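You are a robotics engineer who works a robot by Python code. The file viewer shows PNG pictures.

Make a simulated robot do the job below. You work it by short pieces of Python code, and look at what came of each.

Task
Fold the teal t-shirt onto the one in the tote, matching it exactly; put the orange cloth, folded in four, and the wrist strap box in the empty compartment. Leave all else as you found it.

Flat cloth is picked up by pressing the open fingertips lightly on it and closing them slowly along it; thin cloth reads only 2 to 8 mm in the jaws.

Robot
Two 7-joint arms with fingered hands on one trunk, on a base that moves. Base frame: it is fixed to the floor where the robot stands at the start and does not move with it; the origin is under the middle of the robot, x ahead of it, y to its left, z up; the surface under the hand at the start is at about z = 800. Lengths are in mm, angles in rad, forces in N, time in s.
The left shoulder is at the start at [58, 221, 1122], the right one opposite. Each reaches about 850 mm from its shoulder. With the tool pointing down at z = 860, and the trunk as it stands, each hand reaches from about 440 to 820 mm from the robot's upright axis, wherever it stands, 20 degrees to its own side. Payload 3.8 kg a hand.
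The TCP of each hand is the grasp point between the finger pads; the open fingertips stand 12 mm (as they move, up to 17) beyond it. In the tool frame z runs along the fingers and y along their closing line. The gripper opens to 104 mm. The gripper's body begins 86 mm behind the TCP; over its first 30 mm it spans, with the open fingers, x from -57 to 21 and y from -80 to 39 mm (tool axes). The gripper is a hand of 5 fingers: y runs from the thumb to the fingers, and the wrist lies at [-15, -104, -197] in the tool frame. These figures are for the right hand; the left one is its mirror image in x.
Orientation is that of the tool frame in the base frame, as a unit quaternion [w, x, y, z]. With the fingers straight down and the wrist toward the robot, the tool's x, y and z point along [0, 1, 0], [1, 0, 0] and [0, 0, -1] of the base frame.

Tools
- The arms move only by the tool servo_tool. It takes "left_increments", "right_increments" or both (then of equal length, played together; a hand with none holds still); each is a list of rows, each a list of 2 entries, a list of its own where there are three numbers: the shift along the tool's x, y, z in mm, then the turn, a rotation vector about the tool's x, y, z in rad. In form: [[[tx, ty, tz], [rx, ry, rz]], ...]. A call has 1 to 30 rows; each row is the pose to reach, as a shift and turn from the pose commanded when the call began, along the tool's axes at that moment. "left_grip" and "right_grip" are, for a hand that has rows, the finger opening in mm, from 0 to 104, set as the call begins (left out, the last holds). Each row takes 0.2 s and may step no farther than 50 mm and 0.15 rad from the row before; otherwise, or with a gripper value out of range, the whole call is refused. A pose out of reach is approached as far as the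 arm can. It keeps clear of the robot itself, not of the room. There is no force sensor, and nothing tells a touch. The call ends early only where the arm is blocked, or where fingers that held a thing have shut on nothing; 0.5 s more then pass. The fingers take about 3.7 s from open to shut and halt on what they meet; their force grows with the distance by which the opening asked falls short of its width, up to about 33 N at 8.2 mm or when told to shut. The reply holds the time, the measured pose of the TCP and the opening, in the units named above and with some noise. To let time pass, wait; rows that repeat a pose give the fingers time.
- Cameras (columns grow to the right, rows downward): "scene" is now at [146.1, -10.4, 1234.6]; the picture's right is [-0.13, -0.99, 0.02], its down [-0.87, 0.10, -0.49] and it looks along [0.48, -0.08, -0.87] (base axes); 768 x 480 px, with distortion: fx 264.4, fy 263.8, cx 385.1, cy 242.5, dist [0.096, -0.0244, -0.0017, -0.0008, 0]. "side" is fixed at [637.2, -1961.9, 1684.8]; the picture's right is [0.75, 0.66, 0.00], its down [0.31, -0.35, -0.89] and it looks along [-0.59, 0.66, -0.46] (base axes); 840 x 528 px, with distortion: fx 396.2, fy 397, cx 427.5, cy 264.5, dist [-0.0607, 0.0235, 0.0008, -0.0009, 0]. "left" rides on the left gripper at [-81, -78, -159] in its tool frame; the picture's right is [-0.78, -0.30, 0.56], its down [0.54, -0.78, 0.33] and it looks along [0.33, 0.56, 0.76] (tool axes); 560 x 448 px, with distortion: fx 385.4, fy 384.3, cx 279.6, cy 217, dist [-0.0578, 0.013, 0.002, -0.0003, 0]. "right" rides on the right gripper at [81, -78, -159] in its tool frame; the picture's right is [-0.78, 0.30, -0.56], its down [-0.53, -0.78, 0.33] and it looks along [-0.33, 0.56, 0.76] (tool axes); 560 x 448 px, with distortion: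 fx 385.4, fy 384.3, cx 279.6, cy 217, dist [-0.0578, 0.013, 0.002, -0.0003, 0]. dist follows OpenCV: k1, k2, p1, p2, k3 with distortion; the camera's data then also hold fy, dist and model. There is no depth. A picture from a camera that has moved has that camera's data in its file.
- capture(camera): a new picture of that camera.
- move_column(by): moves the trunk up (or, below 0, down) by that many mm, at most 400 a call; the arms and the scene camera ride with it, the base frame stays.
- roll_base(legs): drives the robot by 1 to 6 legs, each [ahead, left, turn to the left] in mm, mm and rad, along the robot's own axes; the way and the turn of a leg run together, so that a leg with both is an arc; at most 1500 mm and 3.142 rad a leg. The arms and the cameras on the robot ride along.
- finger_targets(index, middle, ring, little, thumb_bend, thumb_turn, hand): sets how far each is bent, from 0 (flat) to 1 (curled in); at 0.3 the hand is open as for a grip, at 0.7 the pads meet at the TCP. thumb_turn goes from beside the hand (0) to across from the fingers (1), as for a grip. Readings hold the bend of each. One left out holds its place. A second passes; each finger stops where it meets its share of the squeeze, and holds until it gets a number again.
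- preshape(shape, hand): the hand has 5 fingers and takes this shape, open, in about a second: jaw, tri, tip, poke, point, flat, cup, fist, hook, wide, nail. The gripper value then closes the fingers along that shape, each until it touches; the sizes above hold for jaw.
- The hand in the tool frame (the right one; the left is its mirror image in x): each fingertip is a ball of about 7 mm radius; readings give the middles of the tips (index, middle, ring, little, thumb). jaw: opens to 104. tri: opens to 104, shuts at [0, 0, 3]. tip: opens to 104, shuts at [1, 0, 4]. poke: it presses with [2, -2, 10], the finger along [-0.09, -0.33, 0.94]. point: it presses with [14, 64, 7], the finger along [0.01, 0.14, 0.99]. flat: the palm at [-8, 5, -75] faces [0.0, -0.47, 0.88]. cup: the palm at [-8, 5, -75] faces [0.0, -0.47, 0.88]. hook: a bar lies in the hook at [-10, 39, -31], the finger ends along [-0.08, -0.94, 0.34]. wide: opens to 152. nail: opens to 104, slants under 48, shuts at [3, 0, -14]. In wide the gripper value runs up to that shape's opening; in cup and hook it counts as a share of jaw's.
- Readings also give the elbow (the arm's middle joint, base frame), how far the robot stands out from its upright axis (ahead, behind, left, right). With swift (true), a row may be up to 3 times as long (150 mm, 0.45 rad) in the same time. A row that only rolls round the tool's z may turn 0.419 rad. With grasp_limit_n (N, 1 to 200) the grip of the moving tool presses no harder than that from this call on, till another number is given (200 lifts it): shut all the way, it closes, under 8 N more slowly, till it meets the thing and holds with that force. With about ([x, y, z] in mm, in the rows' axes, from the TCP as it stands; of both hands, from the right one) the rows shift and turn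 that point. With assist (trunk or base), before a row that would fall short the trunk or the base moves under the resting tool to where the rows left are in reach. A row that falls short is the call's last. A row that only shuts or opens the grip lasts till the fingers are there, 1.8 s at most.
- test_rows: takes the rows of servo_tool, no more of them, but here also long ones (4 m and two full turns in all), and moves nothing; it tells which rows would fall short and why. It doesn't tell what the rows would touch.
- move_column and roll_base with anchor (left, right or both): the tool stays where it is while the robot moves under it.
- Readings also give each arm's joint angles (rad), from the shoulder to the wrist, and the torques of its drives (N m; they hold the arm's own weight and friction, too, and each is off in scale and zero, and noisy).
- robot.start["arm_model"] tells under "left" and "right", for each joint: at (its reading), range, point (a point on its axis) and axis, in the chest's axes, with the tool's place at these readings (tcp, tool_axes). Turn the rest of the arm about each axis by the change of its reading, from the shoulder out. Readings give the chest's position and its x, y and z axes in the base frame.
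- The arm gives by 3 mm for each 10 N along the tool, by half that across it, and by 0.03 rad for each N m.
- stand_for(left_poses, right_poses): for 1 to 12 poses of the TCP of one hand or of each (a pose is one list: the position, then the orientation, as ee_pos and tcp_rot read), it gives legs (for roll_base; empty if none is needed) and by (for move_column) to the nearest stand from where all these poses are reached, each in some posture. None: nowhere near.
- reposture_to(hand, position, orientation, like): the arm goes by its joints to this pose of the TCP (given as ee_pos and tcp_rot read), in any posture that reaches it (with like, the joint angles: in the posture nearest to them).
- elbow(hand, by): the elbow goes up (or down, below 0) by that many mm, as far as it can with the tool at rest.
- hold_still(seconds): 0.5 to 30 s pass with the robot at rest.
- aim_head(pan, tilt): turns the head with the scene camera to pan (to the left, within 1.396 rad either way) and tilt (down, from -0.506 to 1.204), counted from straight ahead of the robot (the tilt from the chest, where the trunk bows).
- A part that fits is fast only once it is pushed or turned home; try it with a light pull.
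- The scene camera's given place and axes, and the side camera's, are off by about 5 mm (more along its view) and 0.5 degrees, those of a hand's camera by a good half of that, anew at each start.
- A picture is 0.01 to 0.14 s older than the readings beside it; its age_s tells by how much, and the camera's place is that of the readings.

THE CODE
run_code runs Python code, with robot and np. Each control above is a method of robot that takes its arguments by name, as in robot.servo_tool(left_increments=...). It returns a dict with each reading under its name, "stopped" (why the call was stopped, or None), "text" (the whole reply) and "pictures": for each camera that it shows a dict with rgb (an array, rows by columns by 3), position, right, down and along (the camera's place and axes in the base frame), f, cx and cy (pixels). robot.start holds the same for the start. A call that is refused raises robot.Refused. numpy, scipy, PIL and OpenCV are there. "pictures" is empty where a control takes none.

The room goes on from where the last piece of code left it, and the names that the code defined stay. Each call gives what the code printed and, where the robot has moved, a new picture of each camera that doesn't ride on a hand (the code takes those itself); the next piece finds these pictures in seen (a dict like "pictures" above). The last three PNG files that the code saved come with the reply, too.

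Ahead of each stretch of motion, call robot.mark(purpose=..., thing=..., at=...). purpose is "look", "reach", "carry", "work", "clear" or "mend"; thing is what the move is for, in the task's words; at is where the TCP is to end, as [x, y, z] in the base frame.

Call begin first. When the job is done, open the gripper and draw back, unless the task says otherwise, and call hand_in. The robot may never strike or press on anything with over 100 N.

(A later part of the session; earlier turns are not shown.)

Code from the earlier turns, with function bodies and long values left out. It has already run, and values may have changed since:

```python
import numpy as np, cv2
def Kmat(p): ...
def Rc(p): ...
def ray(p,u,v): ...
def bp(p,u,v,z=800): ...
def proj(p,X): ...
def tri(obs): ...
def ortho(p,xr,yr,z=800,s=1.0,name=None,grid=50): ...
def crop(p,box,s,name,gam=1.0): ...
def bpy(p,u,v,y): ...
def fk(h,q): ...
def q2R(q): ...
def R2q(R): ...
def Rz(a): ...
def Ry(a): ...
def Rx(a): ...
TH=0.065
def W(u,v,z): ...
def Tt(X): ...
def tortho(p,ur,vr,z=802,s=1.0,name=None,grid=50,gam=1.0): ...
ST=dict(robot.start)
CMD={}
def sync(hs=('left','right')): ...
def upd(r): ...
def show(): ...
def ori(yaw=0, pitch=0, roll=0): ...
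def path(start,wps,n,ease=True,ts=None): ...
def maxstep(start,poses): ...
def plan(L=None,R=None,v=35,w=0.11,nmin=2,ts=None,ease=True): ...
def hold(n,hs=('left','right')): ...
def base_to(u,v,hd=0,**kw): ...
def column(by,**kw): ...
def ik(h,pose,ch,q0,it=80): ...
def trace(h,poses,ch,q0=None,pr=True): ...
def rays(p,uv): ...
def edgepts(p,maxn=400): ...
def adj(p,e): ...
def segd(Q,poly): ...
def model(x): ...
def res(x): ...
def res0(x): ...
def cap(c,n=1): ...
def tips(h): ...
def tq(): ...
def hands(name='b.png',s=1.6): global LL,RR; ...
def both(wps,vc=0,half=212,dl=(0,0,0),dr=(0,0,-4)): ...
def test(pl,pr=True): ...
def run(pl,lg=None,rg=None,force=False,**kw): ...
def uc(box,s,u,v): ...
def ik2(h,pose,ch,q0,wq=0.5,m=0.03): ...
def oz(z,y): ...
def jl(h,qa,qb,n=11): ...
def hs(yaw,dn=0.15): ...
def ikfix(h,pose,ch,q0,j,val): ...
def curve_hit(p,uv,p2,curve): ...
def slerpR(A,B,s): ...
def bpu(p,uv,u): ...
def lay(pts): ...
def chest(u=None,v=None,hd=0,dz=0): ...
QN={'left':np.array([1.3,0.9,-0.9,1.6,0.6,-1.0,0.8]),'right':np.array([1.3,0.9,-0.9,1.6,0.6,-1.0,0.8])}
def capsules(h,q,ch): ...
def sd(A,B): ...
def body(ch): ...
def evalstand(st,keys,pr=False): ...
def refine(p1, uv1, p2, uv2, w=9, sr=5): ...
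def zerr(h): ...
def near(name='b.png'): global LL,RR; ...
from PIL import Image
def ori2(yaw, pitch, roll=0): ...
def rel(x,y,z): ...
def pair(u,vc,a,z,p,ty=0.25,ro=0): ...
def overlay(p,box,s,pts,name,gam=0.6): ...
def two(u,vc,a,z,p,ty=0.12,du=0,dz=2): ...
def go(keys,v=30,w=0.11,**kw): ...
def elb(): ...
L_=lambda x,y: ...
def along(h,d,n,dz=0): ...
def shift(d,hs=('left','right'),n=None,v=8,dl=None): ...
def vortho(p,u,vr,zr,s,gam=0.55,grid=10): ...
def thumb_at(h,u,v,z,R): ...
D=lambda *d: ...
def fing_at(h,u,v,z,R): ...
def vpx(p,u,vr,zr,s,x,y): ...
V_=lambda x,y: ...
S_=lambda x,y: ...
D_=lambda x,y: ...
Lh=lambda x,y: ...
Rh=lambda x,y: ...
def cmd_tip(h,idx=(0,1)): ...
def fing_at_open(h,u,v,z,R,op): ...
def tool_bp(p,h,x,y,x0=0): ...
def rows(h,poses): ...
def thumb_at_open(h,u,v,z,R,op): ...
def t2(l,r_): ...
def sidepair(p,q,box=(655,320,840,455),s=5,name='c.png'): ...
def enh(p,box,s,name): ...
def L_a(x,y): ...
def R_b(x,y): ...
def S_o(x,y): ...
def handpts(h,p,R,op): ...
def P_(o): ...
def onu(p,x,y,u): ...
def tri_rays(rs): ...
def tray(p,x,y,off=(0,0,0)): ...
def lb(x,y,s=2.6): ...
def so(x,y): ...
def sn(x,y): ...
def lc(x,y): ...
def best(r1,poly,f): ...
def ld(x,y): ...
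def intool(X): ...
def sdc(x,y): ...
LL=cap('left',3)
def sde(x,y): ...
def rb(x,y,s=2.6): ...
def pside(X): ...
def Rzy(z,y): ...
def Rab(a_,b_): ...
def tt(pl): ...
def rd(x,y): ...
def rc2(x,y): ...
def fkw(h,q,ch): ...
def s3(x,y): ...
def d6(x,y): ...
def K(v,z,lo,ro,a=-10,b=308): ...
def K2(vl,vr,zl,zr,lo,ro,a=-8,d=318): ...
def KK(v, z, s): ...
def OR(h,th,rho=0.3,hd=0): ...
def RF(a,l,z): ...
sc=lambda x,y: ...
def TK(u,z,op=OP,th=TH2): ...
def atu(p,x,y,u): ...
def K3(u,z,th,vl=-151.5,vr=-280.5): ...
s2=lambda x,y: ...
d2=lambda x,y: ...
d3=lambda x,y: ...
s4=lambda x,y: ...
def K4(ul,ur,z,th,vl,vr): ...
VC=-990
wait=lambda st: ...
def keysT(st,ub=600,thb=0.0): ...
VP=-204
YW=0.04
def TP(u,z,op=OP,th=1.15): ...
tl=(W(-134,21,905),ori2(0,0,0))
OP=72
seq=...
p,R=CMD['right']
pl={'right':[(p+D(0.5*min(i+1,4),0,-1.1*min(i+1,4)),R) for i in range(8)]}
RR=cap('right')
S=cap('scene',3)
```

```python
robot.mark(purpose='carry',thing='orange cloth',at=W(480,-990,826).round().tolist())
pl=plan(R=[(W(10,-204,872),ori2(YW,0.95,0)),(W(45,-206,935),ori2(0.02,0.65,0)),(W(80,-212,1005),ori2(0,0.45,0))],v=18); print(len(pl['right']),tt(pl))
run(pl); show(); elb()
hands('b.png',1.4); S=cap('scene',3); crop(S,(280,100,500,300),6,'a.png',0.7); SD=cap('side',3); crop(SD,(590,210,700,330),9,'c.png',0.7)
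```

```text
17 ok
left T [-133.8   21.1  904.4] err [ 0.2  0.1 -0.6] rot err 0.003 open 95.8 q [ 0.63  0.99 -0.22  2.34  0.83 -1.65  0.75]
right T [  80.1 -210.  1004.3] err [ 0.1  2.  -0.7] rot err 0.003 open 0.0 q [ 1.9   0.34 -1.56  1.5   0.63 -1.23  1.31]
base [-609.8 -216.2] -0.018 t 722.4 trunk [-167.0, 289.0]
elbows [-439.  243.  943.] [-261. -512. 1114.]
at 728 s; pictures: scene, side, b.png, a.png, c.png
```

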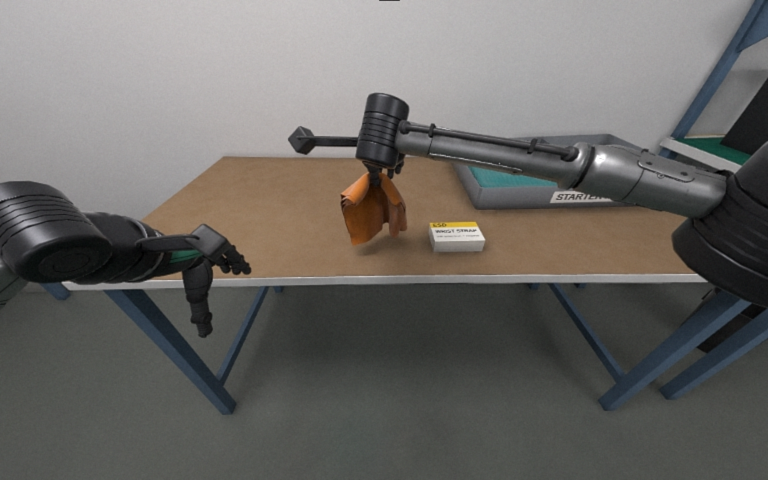

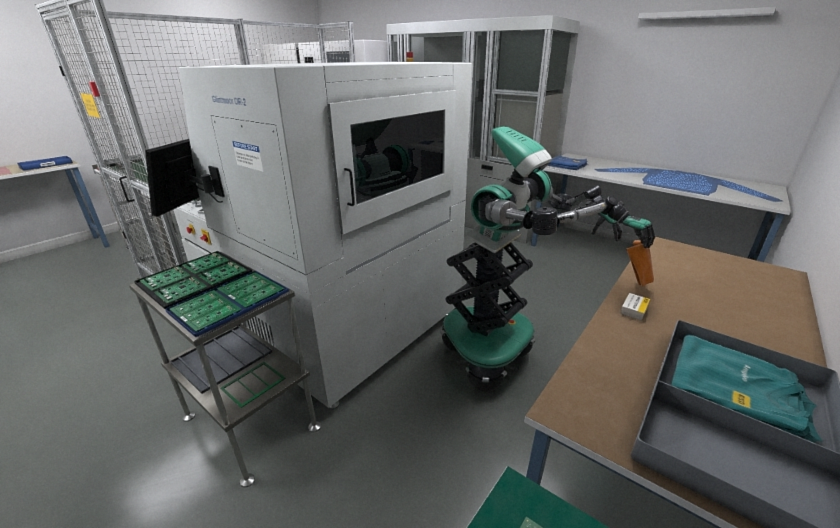

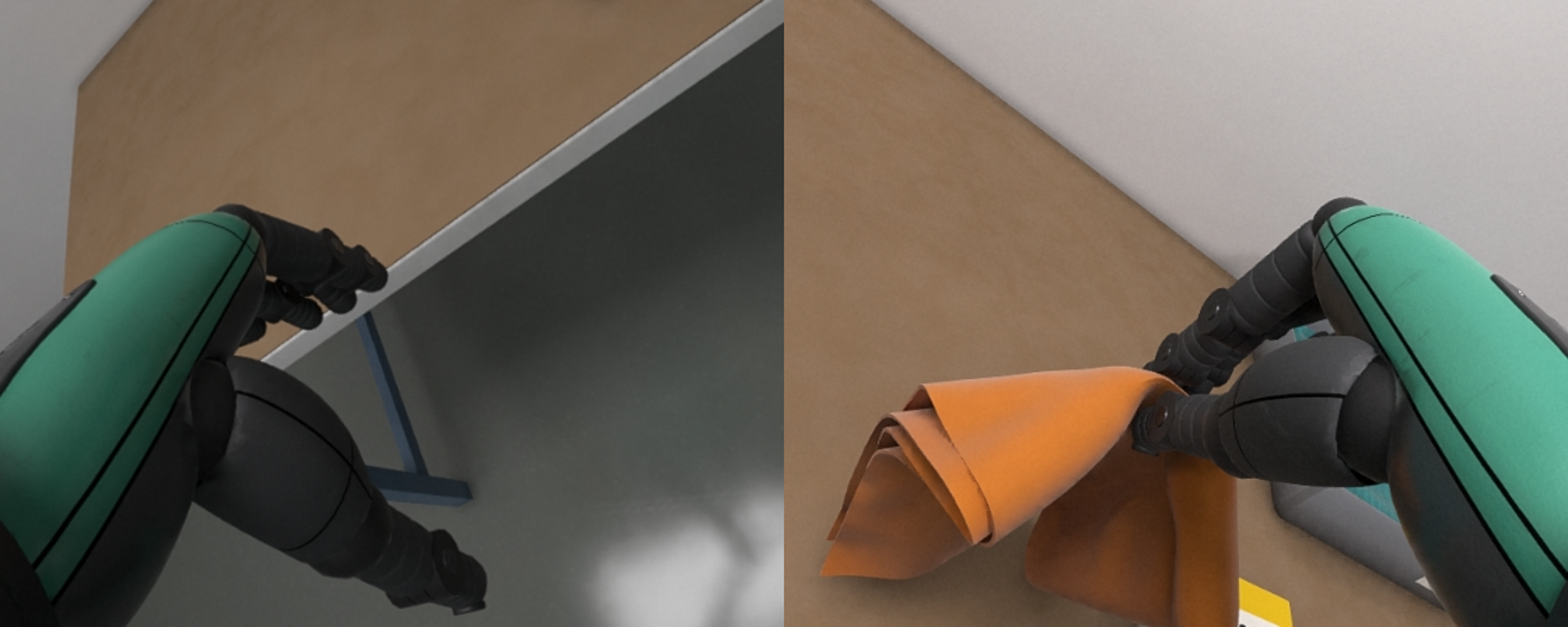

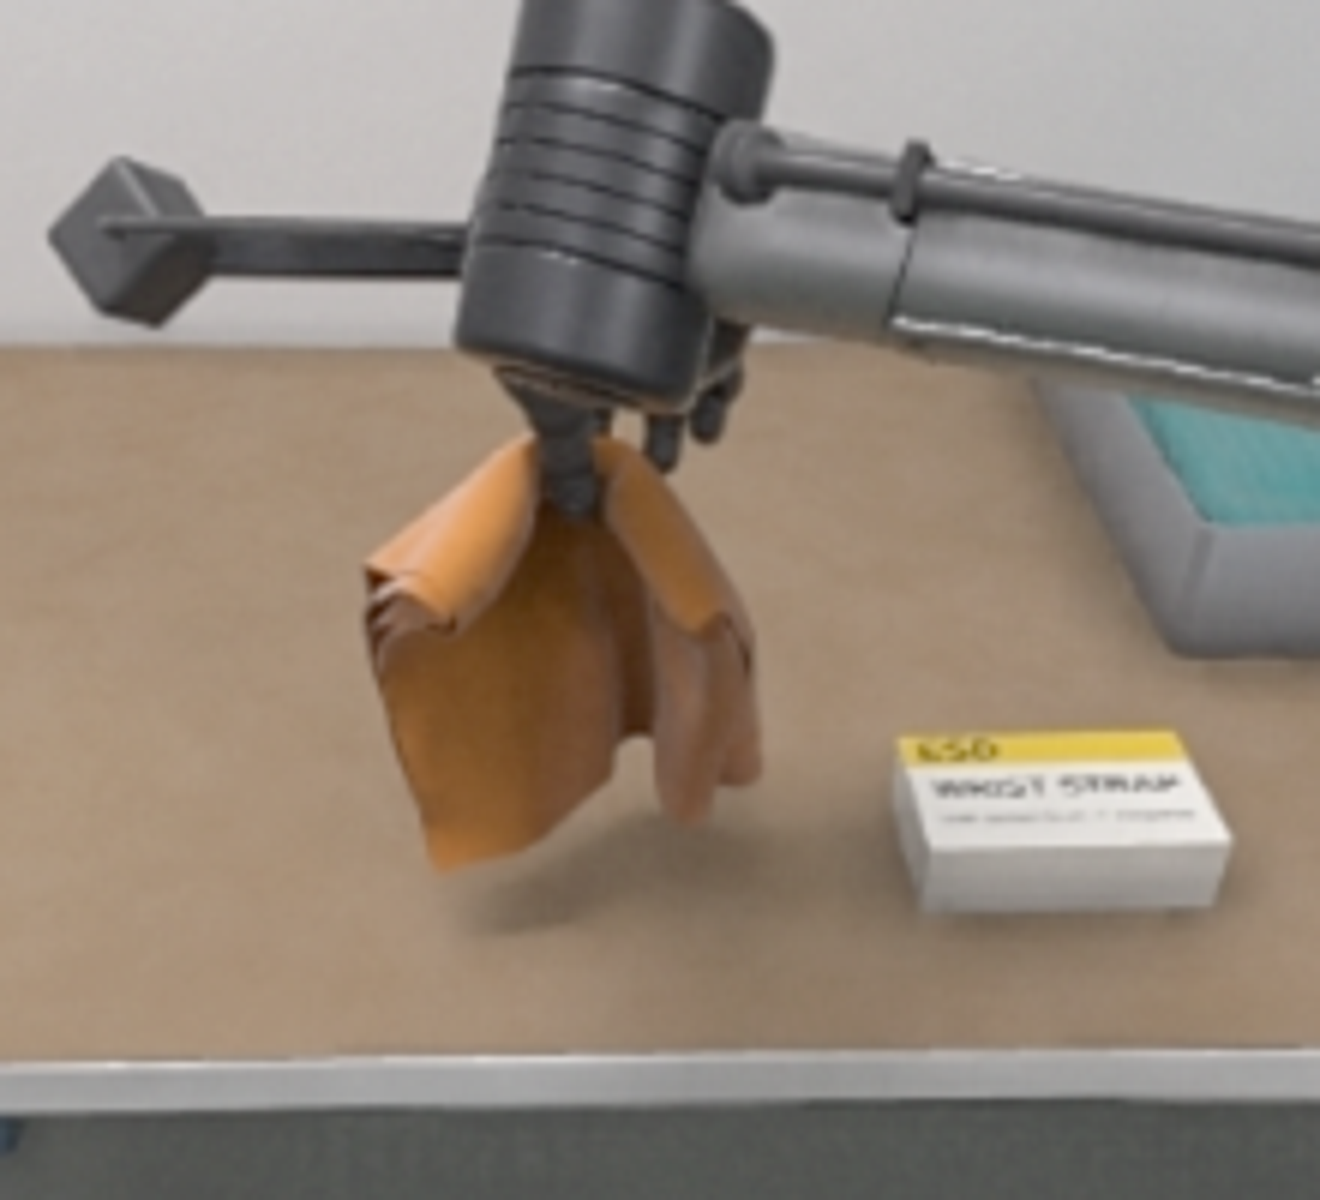

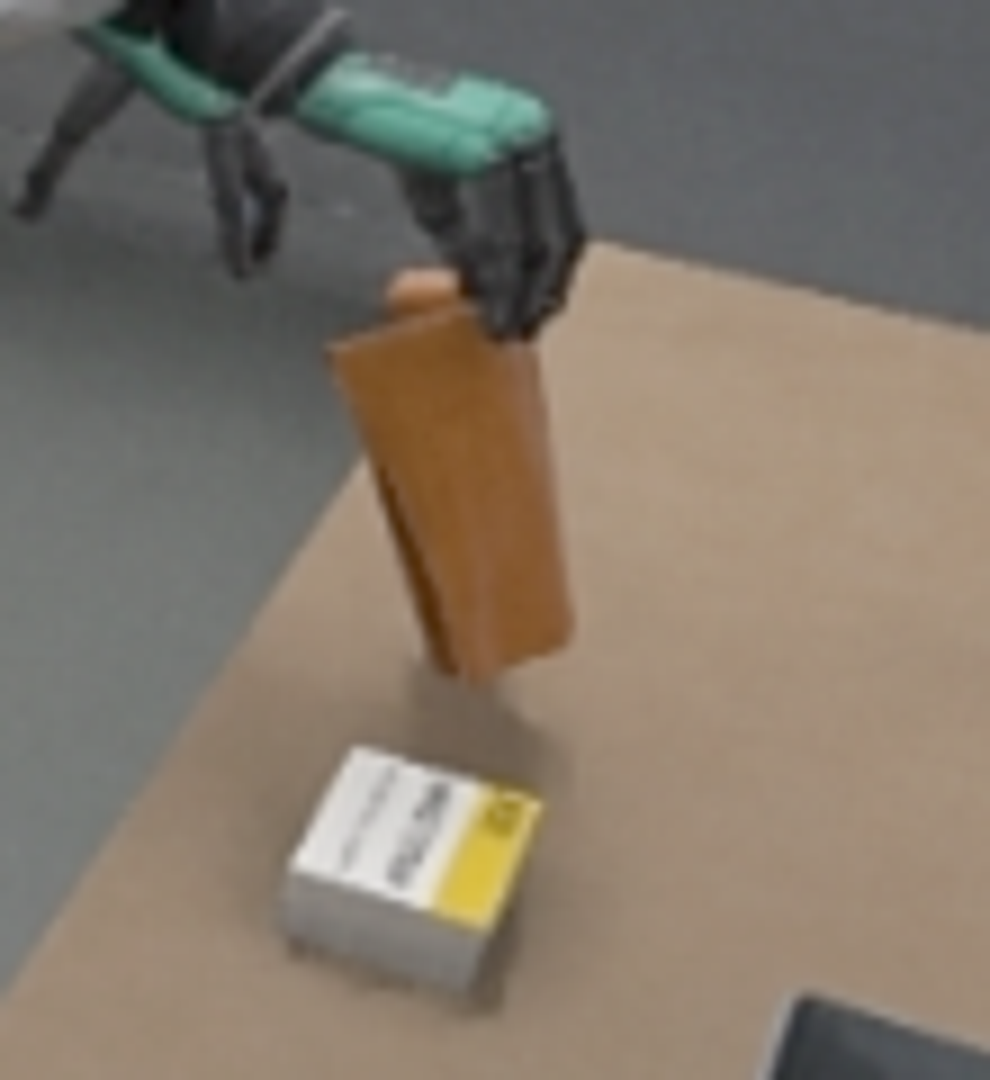

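```python
def keysU(st,ue=598,the=0.0):
    wl=(W(st[0]+476,st[1]+237,960),ori2(0,0,0))
    kr=[(W(440,VC,1085),ori2(0,0.3,0)),(W(450,VC,985),ori2(0,0.2,0)),(W(530,VC,890),ori2(0,0.05,0)),(W(ue,VC,826),ori2(0,the,0))]
    ks=[{'left':wl,'right':k} for k in kr]
    rest=(W(330,-1200,1000),ori2(0,0.3,0))
    ks+=[{'left':(W(358,VC,z),ori2(0,0,0)),'right':rest} for z in(940,826)]
    return ks
for st in[(-212,-800,0,-40),(-212,-840,0,-40),(-212,-800,0,-80),(-212,-840,0,-80),(-212,-840,0,-110),(-212,-880,0,-80)]:
    print(st,[round(evalstand(st,keysU(st,598,t))) for t in(-0.1,0,0.1,0.2)])
st=(-212,-840,0,-80); evalstand(st,keysU(st),True); ch=chest(*st)
for k in keysU(st):
    print([(Tt(ik2(h,k[h],ch,QN[h],wq=2)[2][3]).round().tolist()) for h in k])
print(ST['stands out'])
```

```text
(-212, -800, 0, -40) [-20, -7, 30, 30]
(-212, -840, 0, -40) [-22, -8, 28, 41]
(-212, -800, 0, -80) [-7, 29, 29, 29]
(-212, -840, 0, -80) [-9, 33, 41, 41]
(-212, -840, 0, -110) [-17, 36, 36, 36]
(-212, -880, 0, -80) [-12, 10, 41, 41]
[('left', [1.49, 1.24, -0.69, 2.3, 1.28, -1.66, 0.9], 0, 151, 150), ('right', [1.83, 0.62, -0.86, 1.68, 0.82, -1.64, 0.74], 0, 194, 179)] 228
[('left', [1.49, 1.24, -0.69, 2.3, 1.28, -1.66, 0.9], 0, 151, 150), ('right', [1.66, 0.66, -0.91, 1.72, 0.79, -1.55, 0.78], 0, 230, 136)] 224
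[('left', [1.49, 1.24, -0.69, 2.3, 1.28, -1.66, 0.9], 0, 151, 150), ('right', [1.63, 0.46, -0.97, 1.23, 0.78, -1.36, 0.6], 0, 242, 120)] 300
[('left', [1.49, 1.24, -0.69, 2.3, 1.28, -1.66, 0.9], 0, 151, 150), ('right', [1.71, 0.13, -0.95, 0.52, 0.77, -1.09, 0.33], 0, 209, 141)] 329
[('left', [1.81, -0.12, -1.16, 1.32, 0.75, -1.77, 1.19], 0, 123, 164), ('right', [1.6, 1.61, -0.88, 2.13, 1.3, -1.1, 0.6], 0, 247, 186)] 41
[('left', [1.57, -0.07, -1.25, 1.39, 0.56, -1.66, 1.24], 0, 167, 92), ('right', [1.54, 1.61, -0.82, 2.13, 1.31, -1.1, 0.6], 0, 247, 187)] 89
[[-7.0, -348.0, 1005.0], [133.0, -1212.0, 1034.0]]
[[-7.0, -348.0, 1005.0], [125.0, -1221.0, 990.0]]
[[-7.0, -348.0, 1005.0], [150.0, -1167.0, 974.0]]
[[-7.0, -348.0, 1005.0], [173.0, -1075.0, 994.0]]
[[166.0, -687.0, 1004.0], [-104.0, -1354.0, 1043.0]]
[[154.0, -674.0, 934.0], [-104.0, -1354.0, 1043.0]]
[720.0, 370.0, 540.0, 360.0]
at 728 s; pictures: none, as the robot has not moved
```

```python
b=ST['robot x, y, heading']; hd=b[2]-TH; B=Tt([b[0],b[1],0])
tr=(RF(655,-160,1098),ori2(hd,0.3,0))
pl=plan(R=[((CMD['right'][0]+tr[0])/2+D(0,20,25),slerpR(CMD['right'][1],tr[1],0.5)),tr],v=24); print(len(pl['right']),tt(pl))
run(pl); show(); print(np.array(ST['left_fingertips']))
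pL=Rz(-hd)@(Tt(CMD['left'][0])-B); print(pL)
robot.mark(purpose='reach',thing='wrist strap box',at=W(121,-407,822).round().tolist())
r=base_to(121-pL[0],-407-pL[1],0); show(); elb()
hands('b.png',1.4); S=cap('scene',3); Image.fromarray(S['rgb']).resize((1536,960),Image.BICUBIC).save('a.png')
_=tortho(LL,(40,200),(-500,-300),z=840.5,s=4,name='c.png',gam=0.8,grid=20)
```

```text
12 ok
left T [-133.9   21.   904.6] err [ 0.1  0.  -0.4] rot err 0.003 open 95.8 q [ 0.63  0.99 -0.22  2.34  0.83 -1.65  0.75]
right T [  42.1 -386.8 1098.2] err [-0.1  1.2  0.2] rot err 0.003 open 0.0 q [ 2.03  0.78 -1.39  1.66  1.04 -1.31  0.91]
base [-609.8 -216.2] -0.018 t 733.7 trunk [-167.0, 289.0]
[[ -5.9  57.6   2.8]
 [ 11.1  59.2   3.2]
 [ 26.9  60.1   0.1]
 [ 42.1  55.3 -18.7]
 [ -0.1 -58.7   0.6]]
[471.48660453 245.77147695 905.        ]
left T [ 121.6 -416.4  904.7] err [0. 0. 0.] rot err 0.0 open 95.8 q [ 0.63  0.99 -0.22  2.34  0.83 -1.65  0.75]
right T [ 296.1 -824.5 1099.1] err [0. 0. 0.] rot err 0.0 open 0.0 q [ 2.03  0.78 -1.39  1.66  1.04 -1.31  0.91]
base [-354.4 -648.9] -0.016 t 737.1 trunk [-168.0, 289.0]
elbows [-183. -194.  943.] [  -72. -1064.  1144.]
at 741 s; pictures: scene, side, b.png, a.png, c.png
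```

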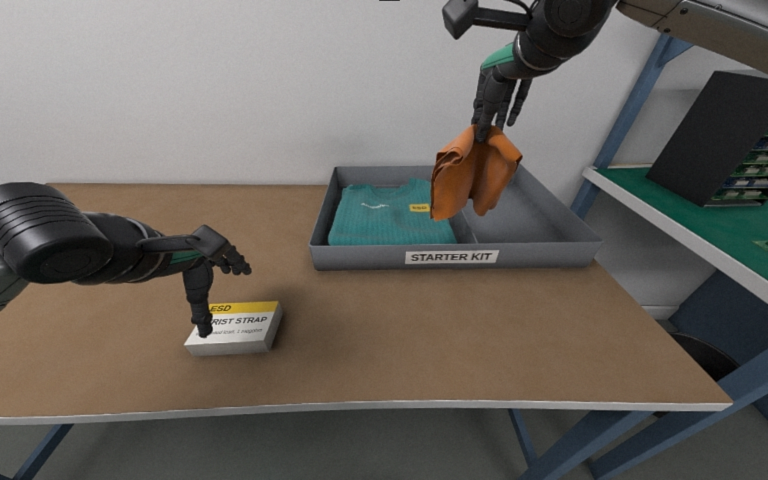

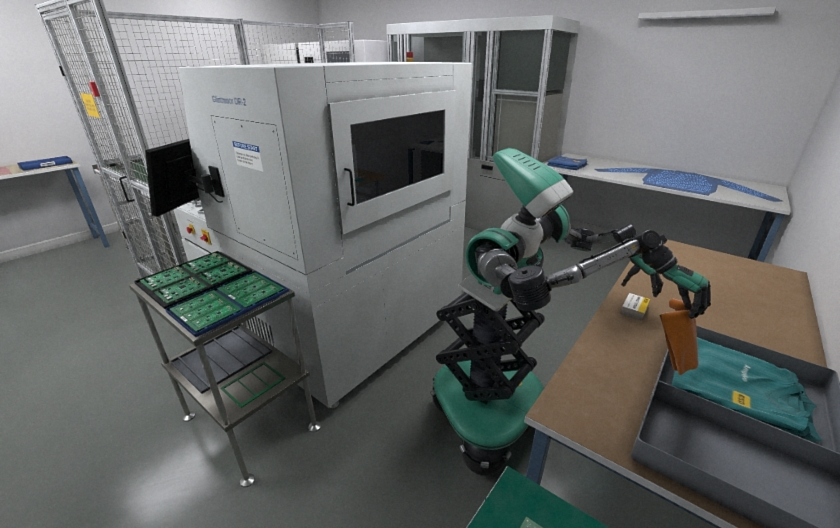

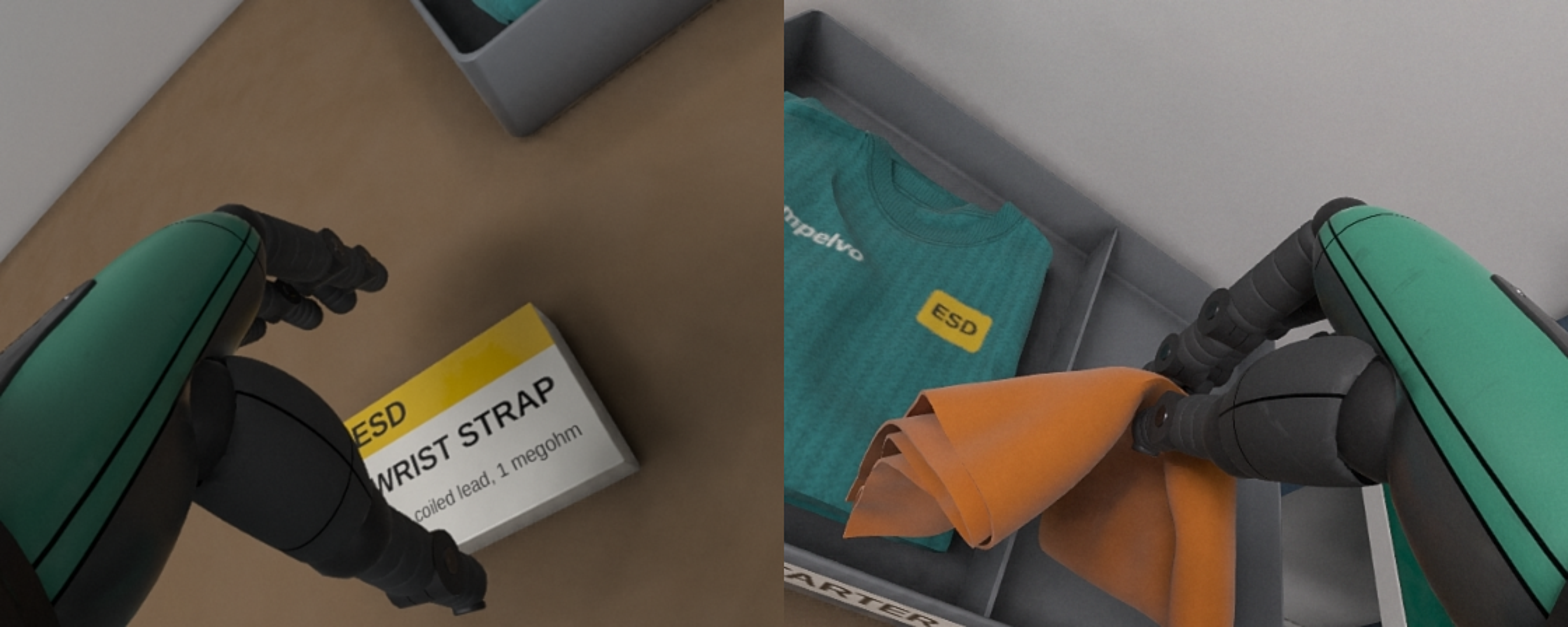

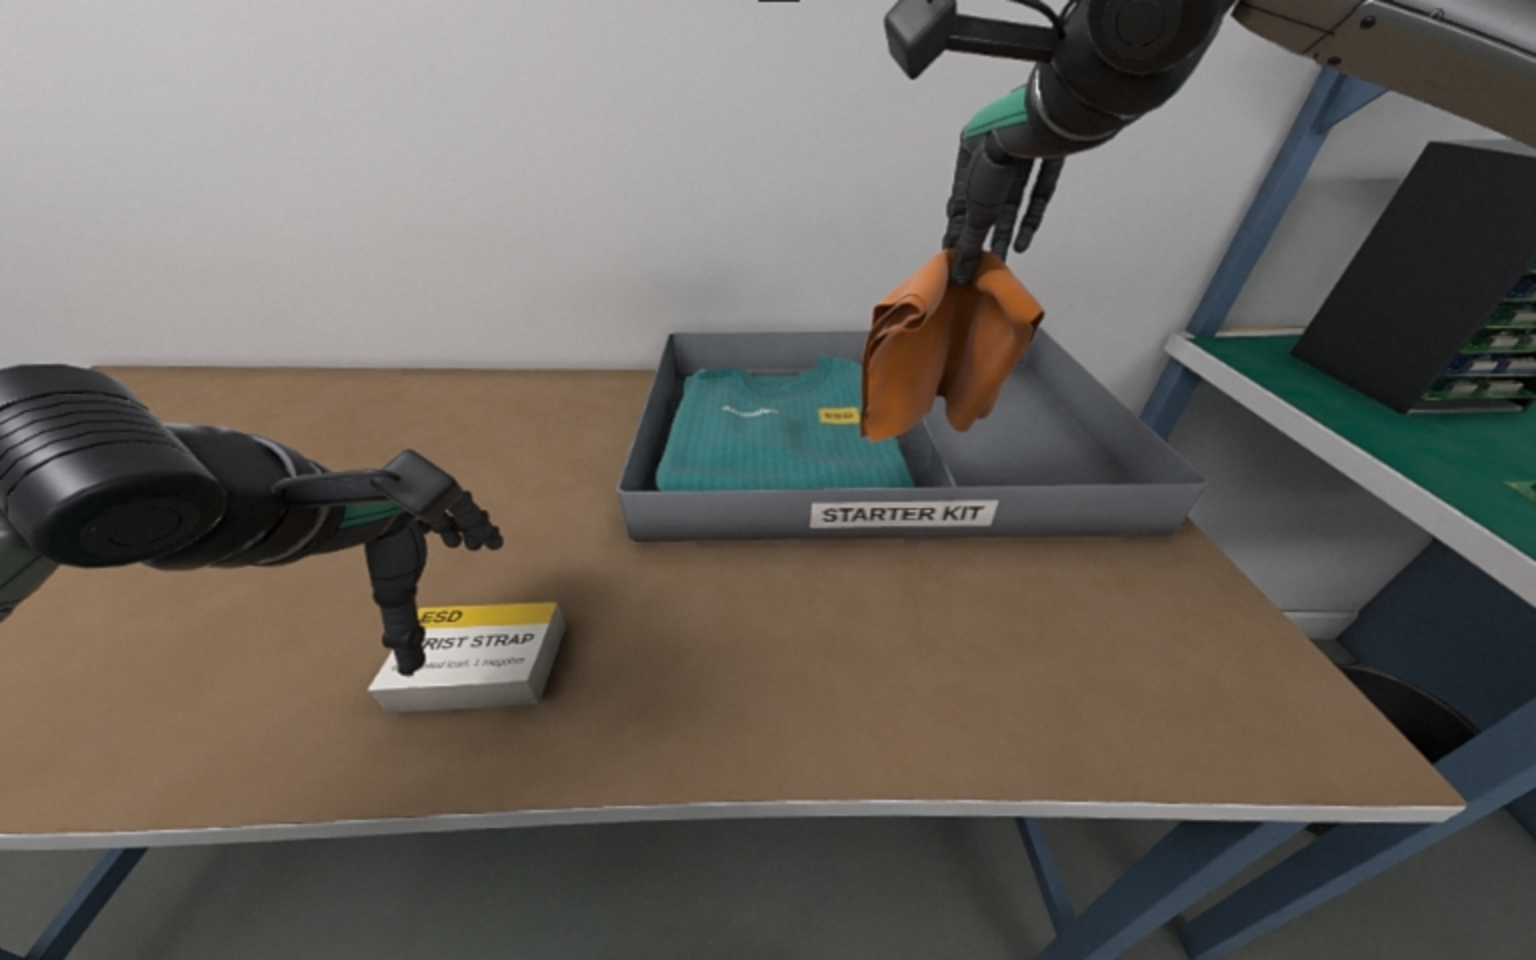

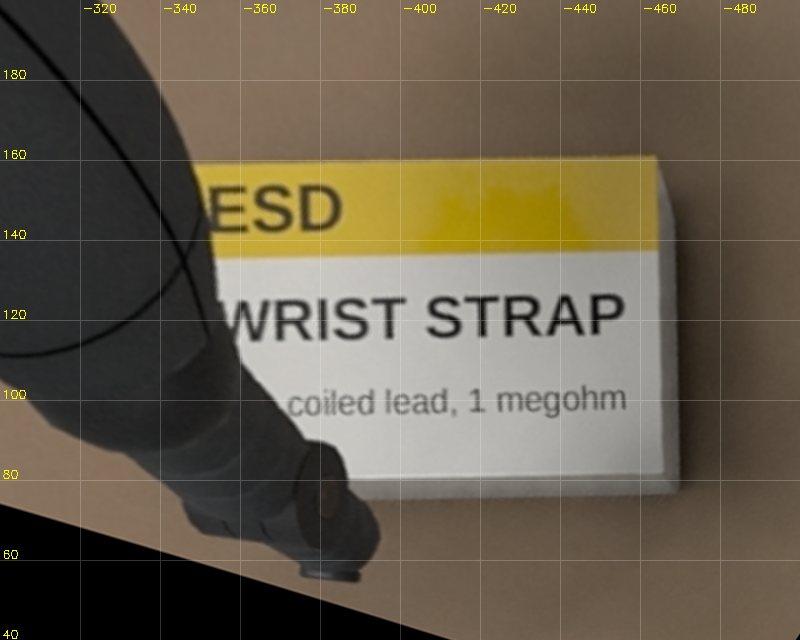

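```python
Rb=ori2(0.02,0,0)
pl=plan(L=[(W(120.5,-409,868),Rb),(W(120.5,-409,825),Rb)],v=16); print(len(pl['left']),tt(pl))
run(pl,lg=104); show()
run(hold(7,('left',)),lg=60,grasp_limit_n=14); show(); print(tips('left'),ST['left_bend'])
LL=cap('left'); crop(LL,(0,0,560,448),2,'b.png',0.7); S=cap('scene',3); crop(S,(120,230,340,390),6,'a.png',0.7)
```

```text
7 ok
left T [ 121.2 -409.5  824.7] err [ 0.7 -0.5 -0.3] rot err 0.002 open 95.8 q [ 0.37  1.02 -0.23  2.32  0.66 -1.44  0.78]
right T [ 296.9 -825.3 1098.3] err [ 0.8 -0.9 -0.8] rot err 0.002 open 0.0 q [ 2.03  0.78 -1.39  1.66  1.04 -1.31  0.91]
base [-354.5 -648.6] -0.016 t 745.3 trunk [-168.0, 289.0]
left T [ 121.2 -409.3  825.1] err [ 0.7 -0.3  0.1] rot err 0.002 open 72.5 q [ 0.38  1.02 -0.24  2.31  0.66 -1.44  0.78]
right T [ 296.9 -825.3 1098.3] err [ 0.8 -0.9 -0.8] rot err 0.002 open 0.0 q [ 2.03  0.78 -1.39  1.66  1.04 -1.31  0.91]
base [-354.5 -648.6] -0.016 t 748.1 trunk [-168.0, 289.0]
[[ 165.7 -414.6  821.3]
 [ 166.6 -397.6  821.3]
 [ 165.9 -379.7  824.2]
 [ 164.6 -365.2  838. ]
 [  77.5 -412.1  822.6]] [0.41, 0.4, 0.41, 0.43, 0.44, 0.98]
at 748 s; pictures: scene, side, b.png, a.png
```

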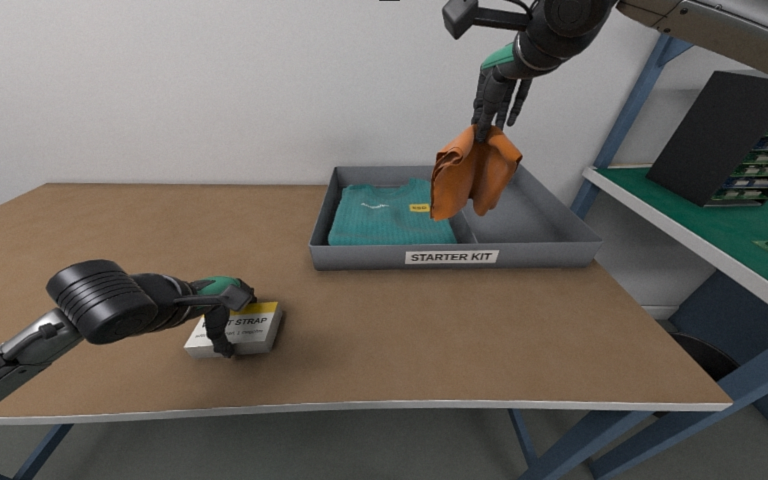

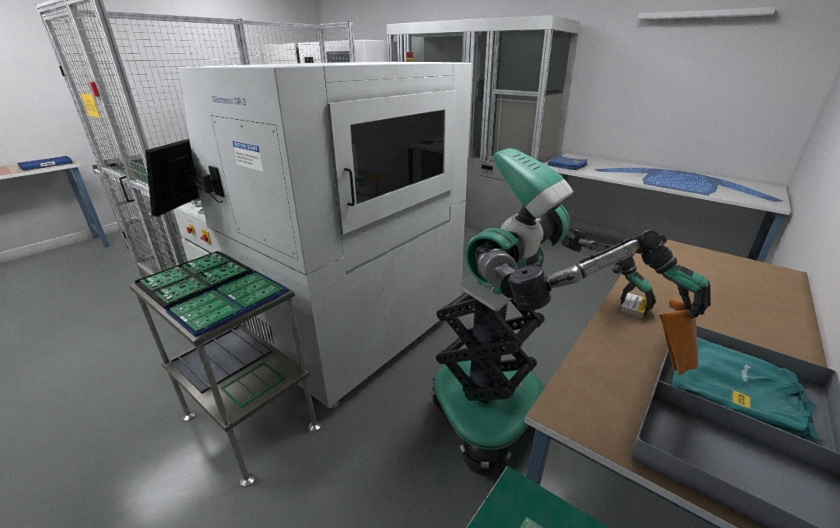

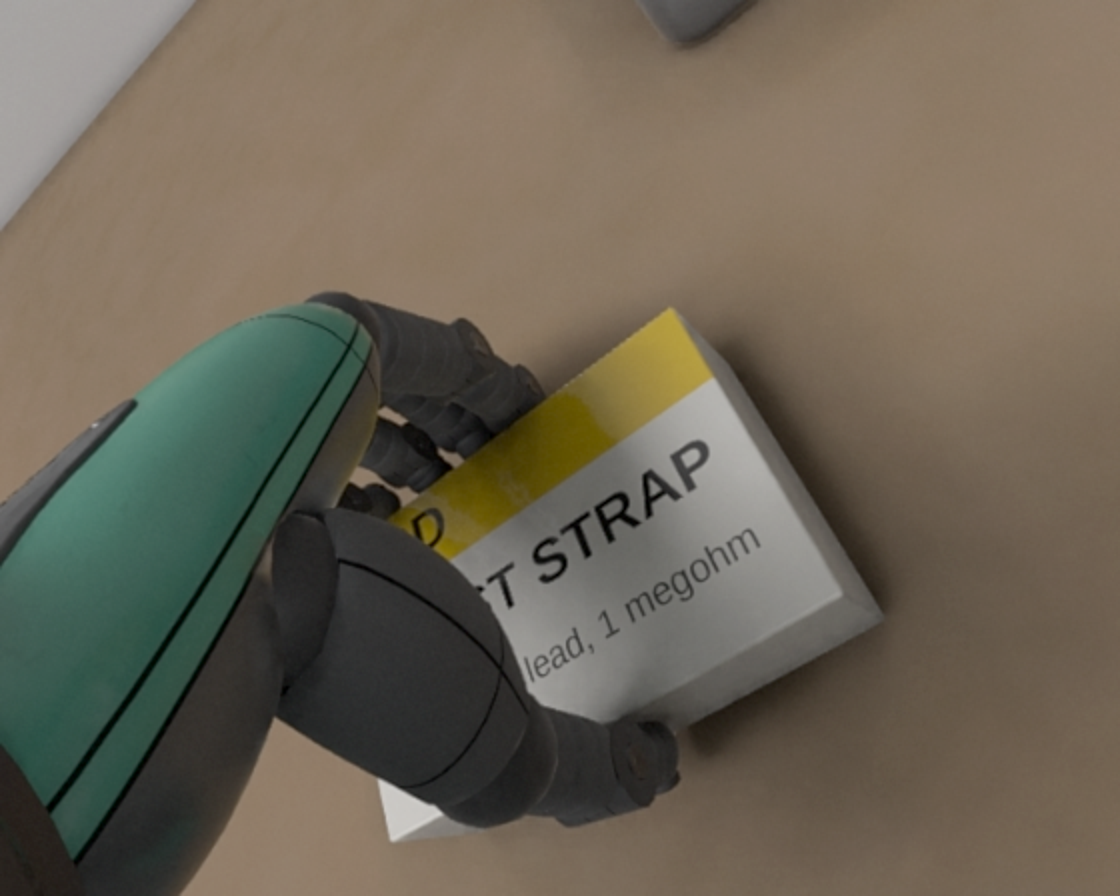

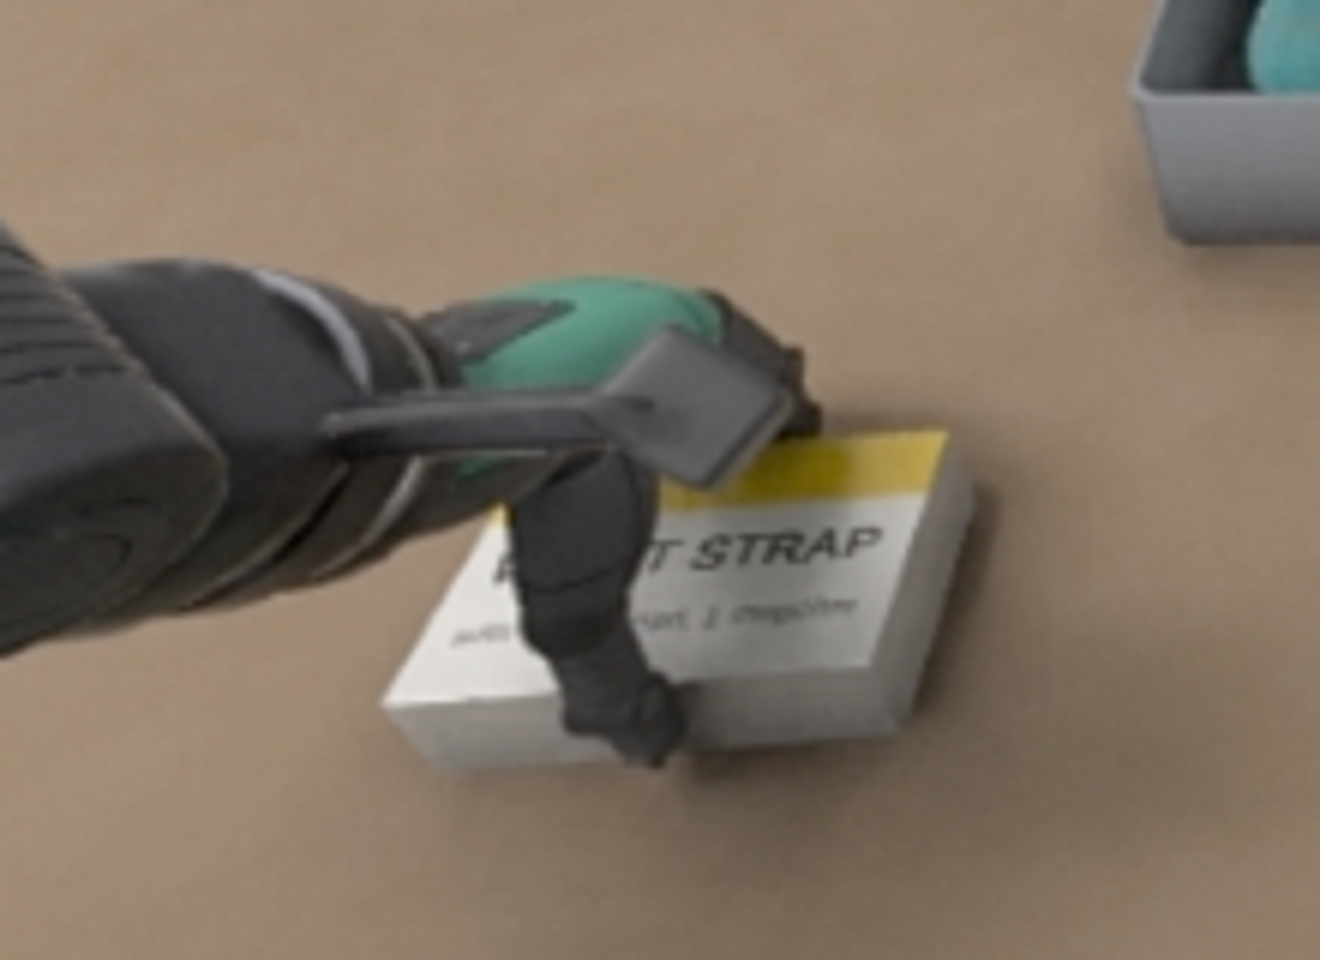

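```python
robot.mark(purpose='carry',thing='wrist strap box',at=W(260,-590,950).round().tolist())
pl=plan(L=[(W(121,-409,870),Rb),(W(135,-420,950),Rb)],v=22); print(len(pl['left']),tt(pl))
run(pl); show()
LL=cap('left'); crop(LL,(0,0,560,448),1.5,'c.png',0.7)
if ST['left_opening']>68:
    robot.mark(purpose='carry',thing='orange cloth',at=W(595,-990,826).round().tolist())
    r=base_to(-214,-826,0); show(); elb()
    hands('b.png',1.4); S=cap('scene',3); Image.fromarray(S['rgb']).resize((1536,960),Image.BICUBIC).save('a.png')
```

```text
8 ok
left T [ 135.7 -420.7  950. ] err [ 0.7 -0.7  0. ] rot err 0.002 open 72.5 q [ 0.85  0.92 -0.29  2.26  0.87 -1.8   0.74]
right T [ 297.  -825.2 1098.2] err [ 1.  -0.8 -0.9] rot err 0.002 open 0.0 q [ 2.03  0.78 -1.39  1.66  1.04 -1.31  0.91]
base [-354.5 -648.6] -0.016 t 750.1 trunk [-168.0, 289.0]
left T [ 271.9 -597.   949.8] err [0. 0. 0.] rot err 0.0 open 72.9 q [ 0.85  0.92 -0.29  2.26  0.87 -1.8   0.74]
right T [  435.7 -1000.9  1098.5] err [0. 0. 0.] rot err 0.0 open 0.0 q [ 2.03  0.78 -1.39  1.66  1.04 -1.31  0.91]
base [-216.5 -835.6] -0.018 t 752.6 trunk [-168.0, 289.0]
elbows [  -8. -388.  951.] [   69. -1241.  1144.]
at 755 s; pictures: scene, side, c.png, b.png, a.png
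```

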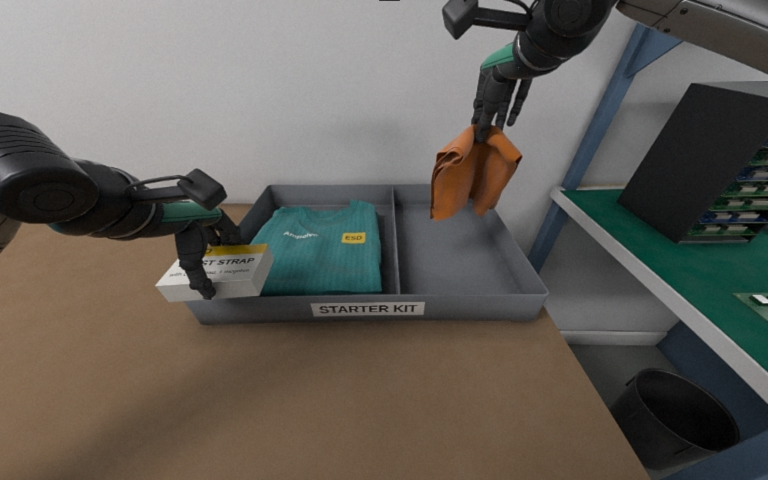

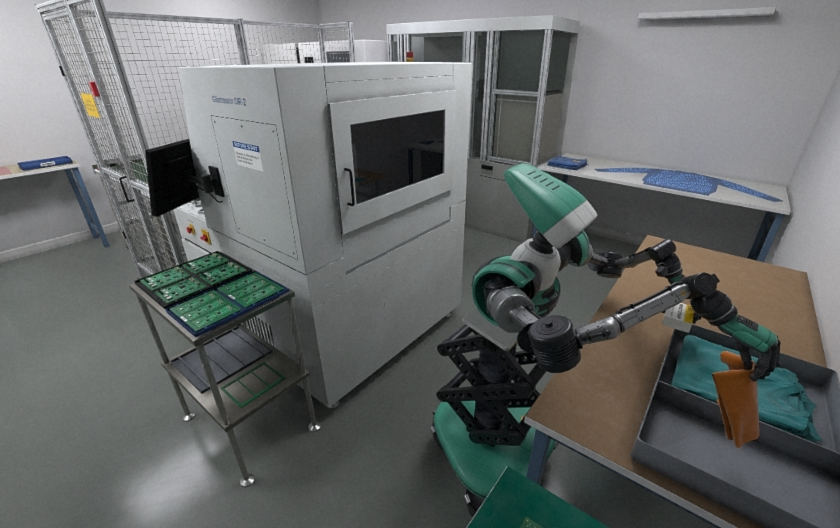

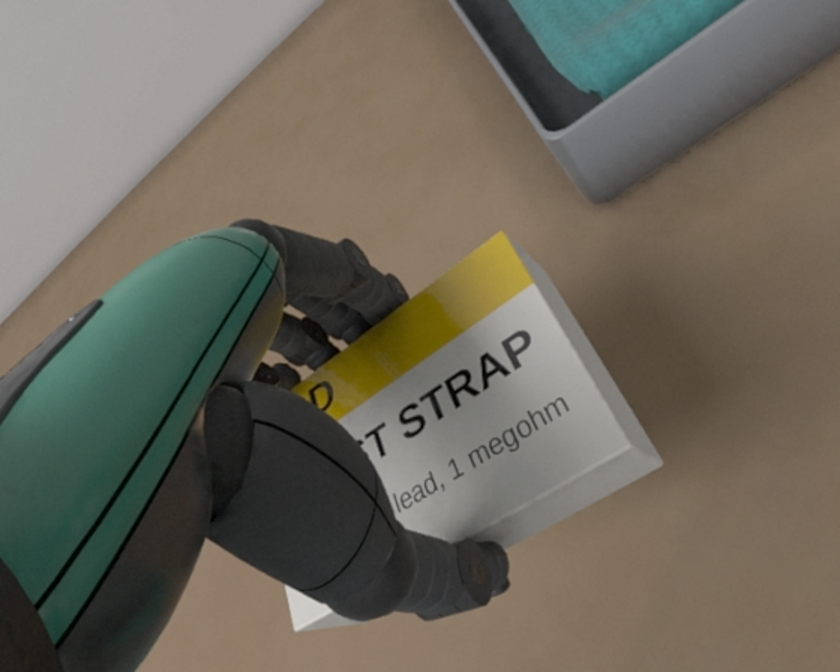

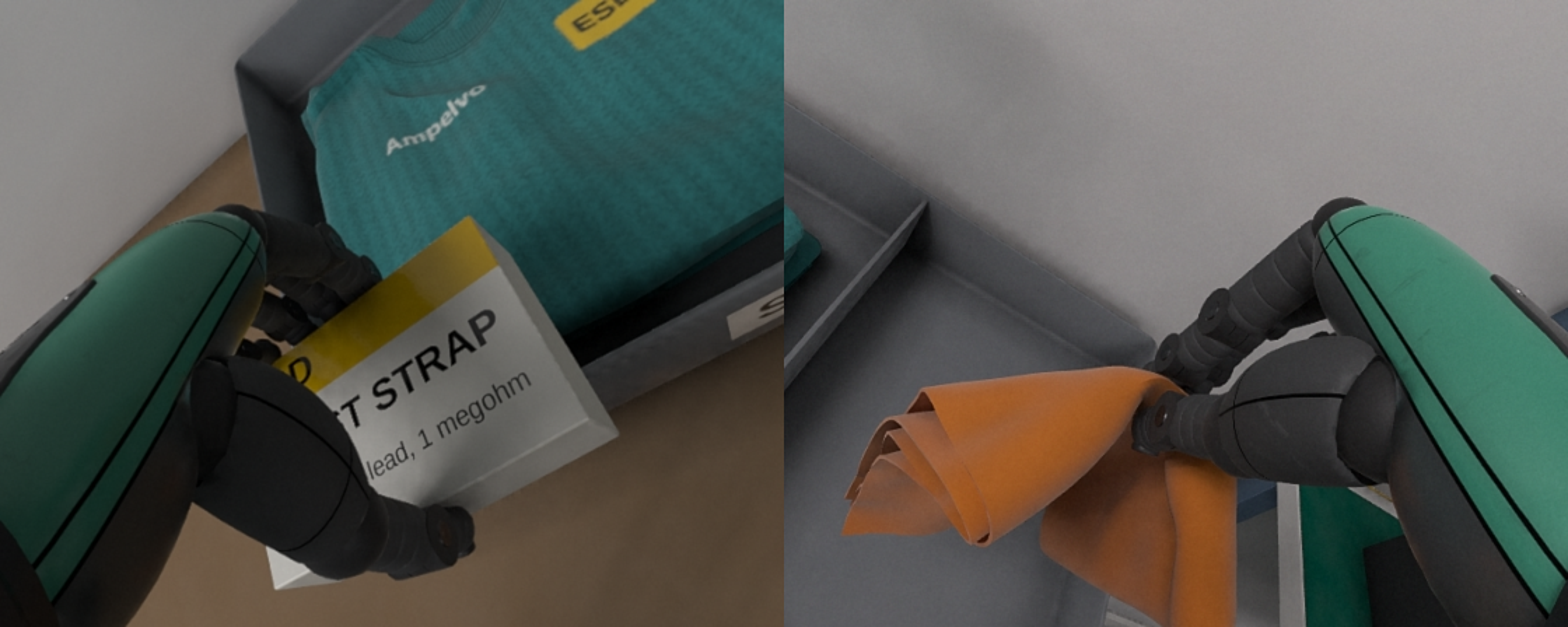

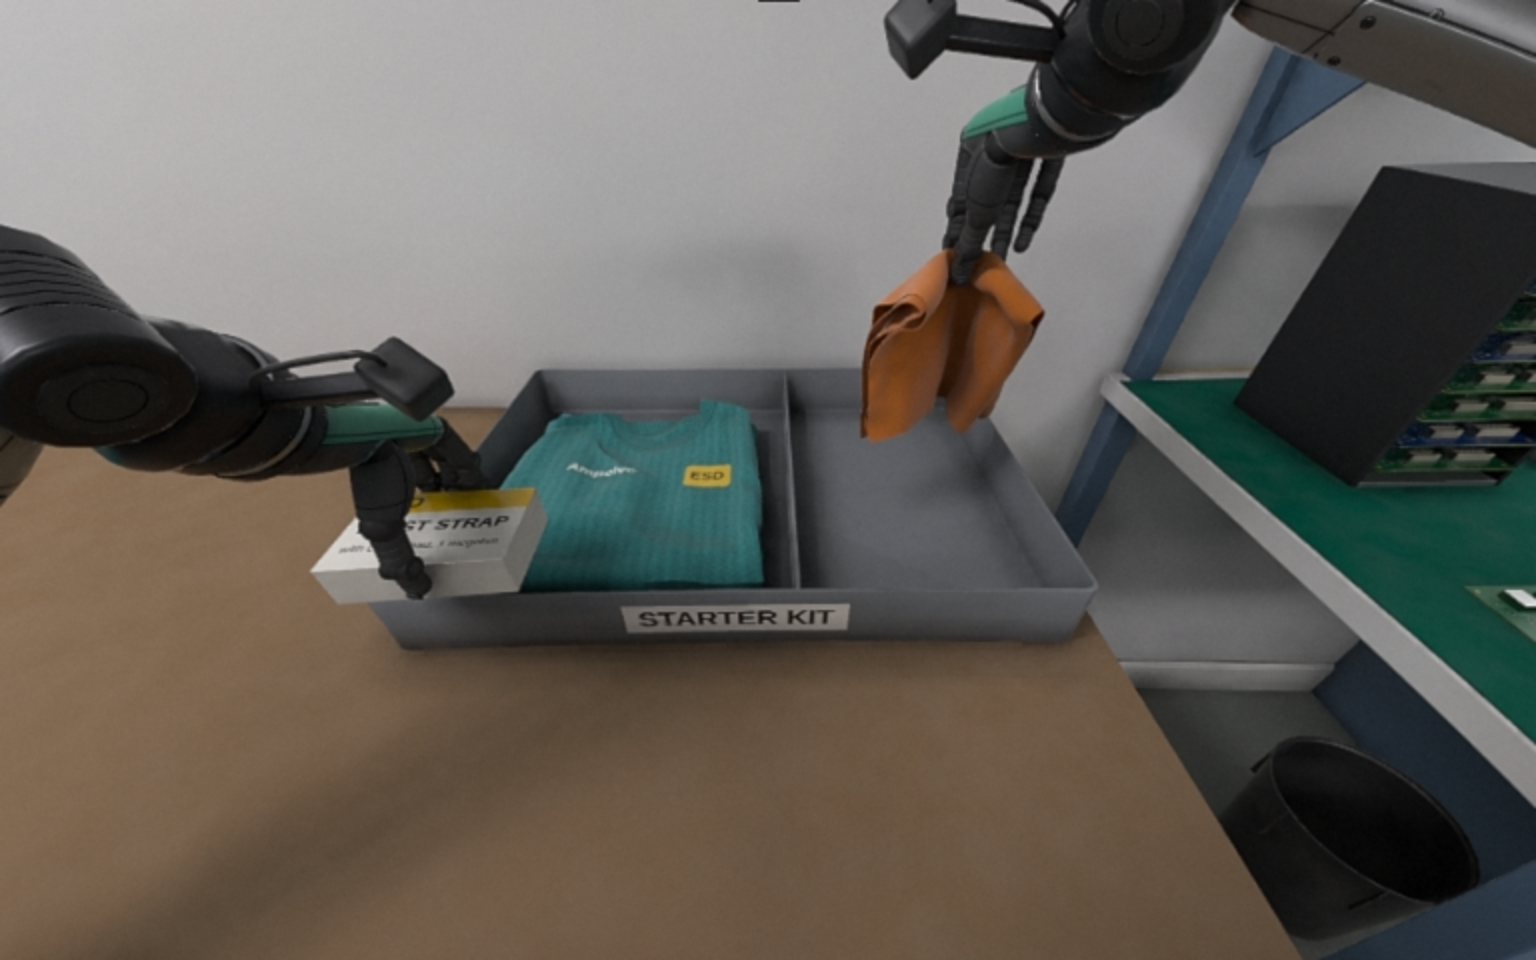

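```python
SD=cap('side',3); crop(SD,(690,330,800,470),8,'b.png',0.7)
h2=lambda x,y:(x/2-0.25,y/2-0.25)
for n,(x,y) in dict(div_far=(786,371),div_near=(798,588),right_near=(1097,584),right_mid=(1010,450)).items(): print(n,Tt(bp(S,*h2(x,y),878)).round())
for n,(x,y) in dict(floor_right_near=(1050,585),floor_right_far=(955,425),floor_div_far=(792,408)).items(): print(n,Tt(bp(S,*h2(x,y),806)).round())
print('left bottom corner',tri_rays([tray(S,*h2(872,441)),tray(RR,(843-784)/1.4,535/1.4)]))
print('left fold end',tri_rays([tray(S,*h2(922,325)),tray(RR,(985-784)/1.4,545/1.4)]))
print('bottom mid',tri_rays([tray(S,*h2(938,398)),tray(RR,(1042-784)/1.4,545/1.4)]))
_=tortho(S,(240,740),(-1160,-820),z=807,s=2,name='c.png',gam=0.7,grid=20)
```

```text
div_far [ 694. -864.  878.]
div_near [ 274. -862.  878.]
right_near [  279. -1114.   878.]
right_mid [  481. -1116.   878.]
floor_right_near [  340. -1124.   806.]
floor_right_far [  654. -1117.   806.]
floor_div_far [ 711. -875.  806.]
left bottom corner (array([ 412.5, -939.9,  937.9]), [1.1, 1.1])
left fold end (array([ 382.1, -963.2, 1067. ]), [2.7, 2.7])
bottom mid (array([  427. , -1009.9,   978.4]), [8.0, 8.0])
at 755 s; pictures: b.png, c.png
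```

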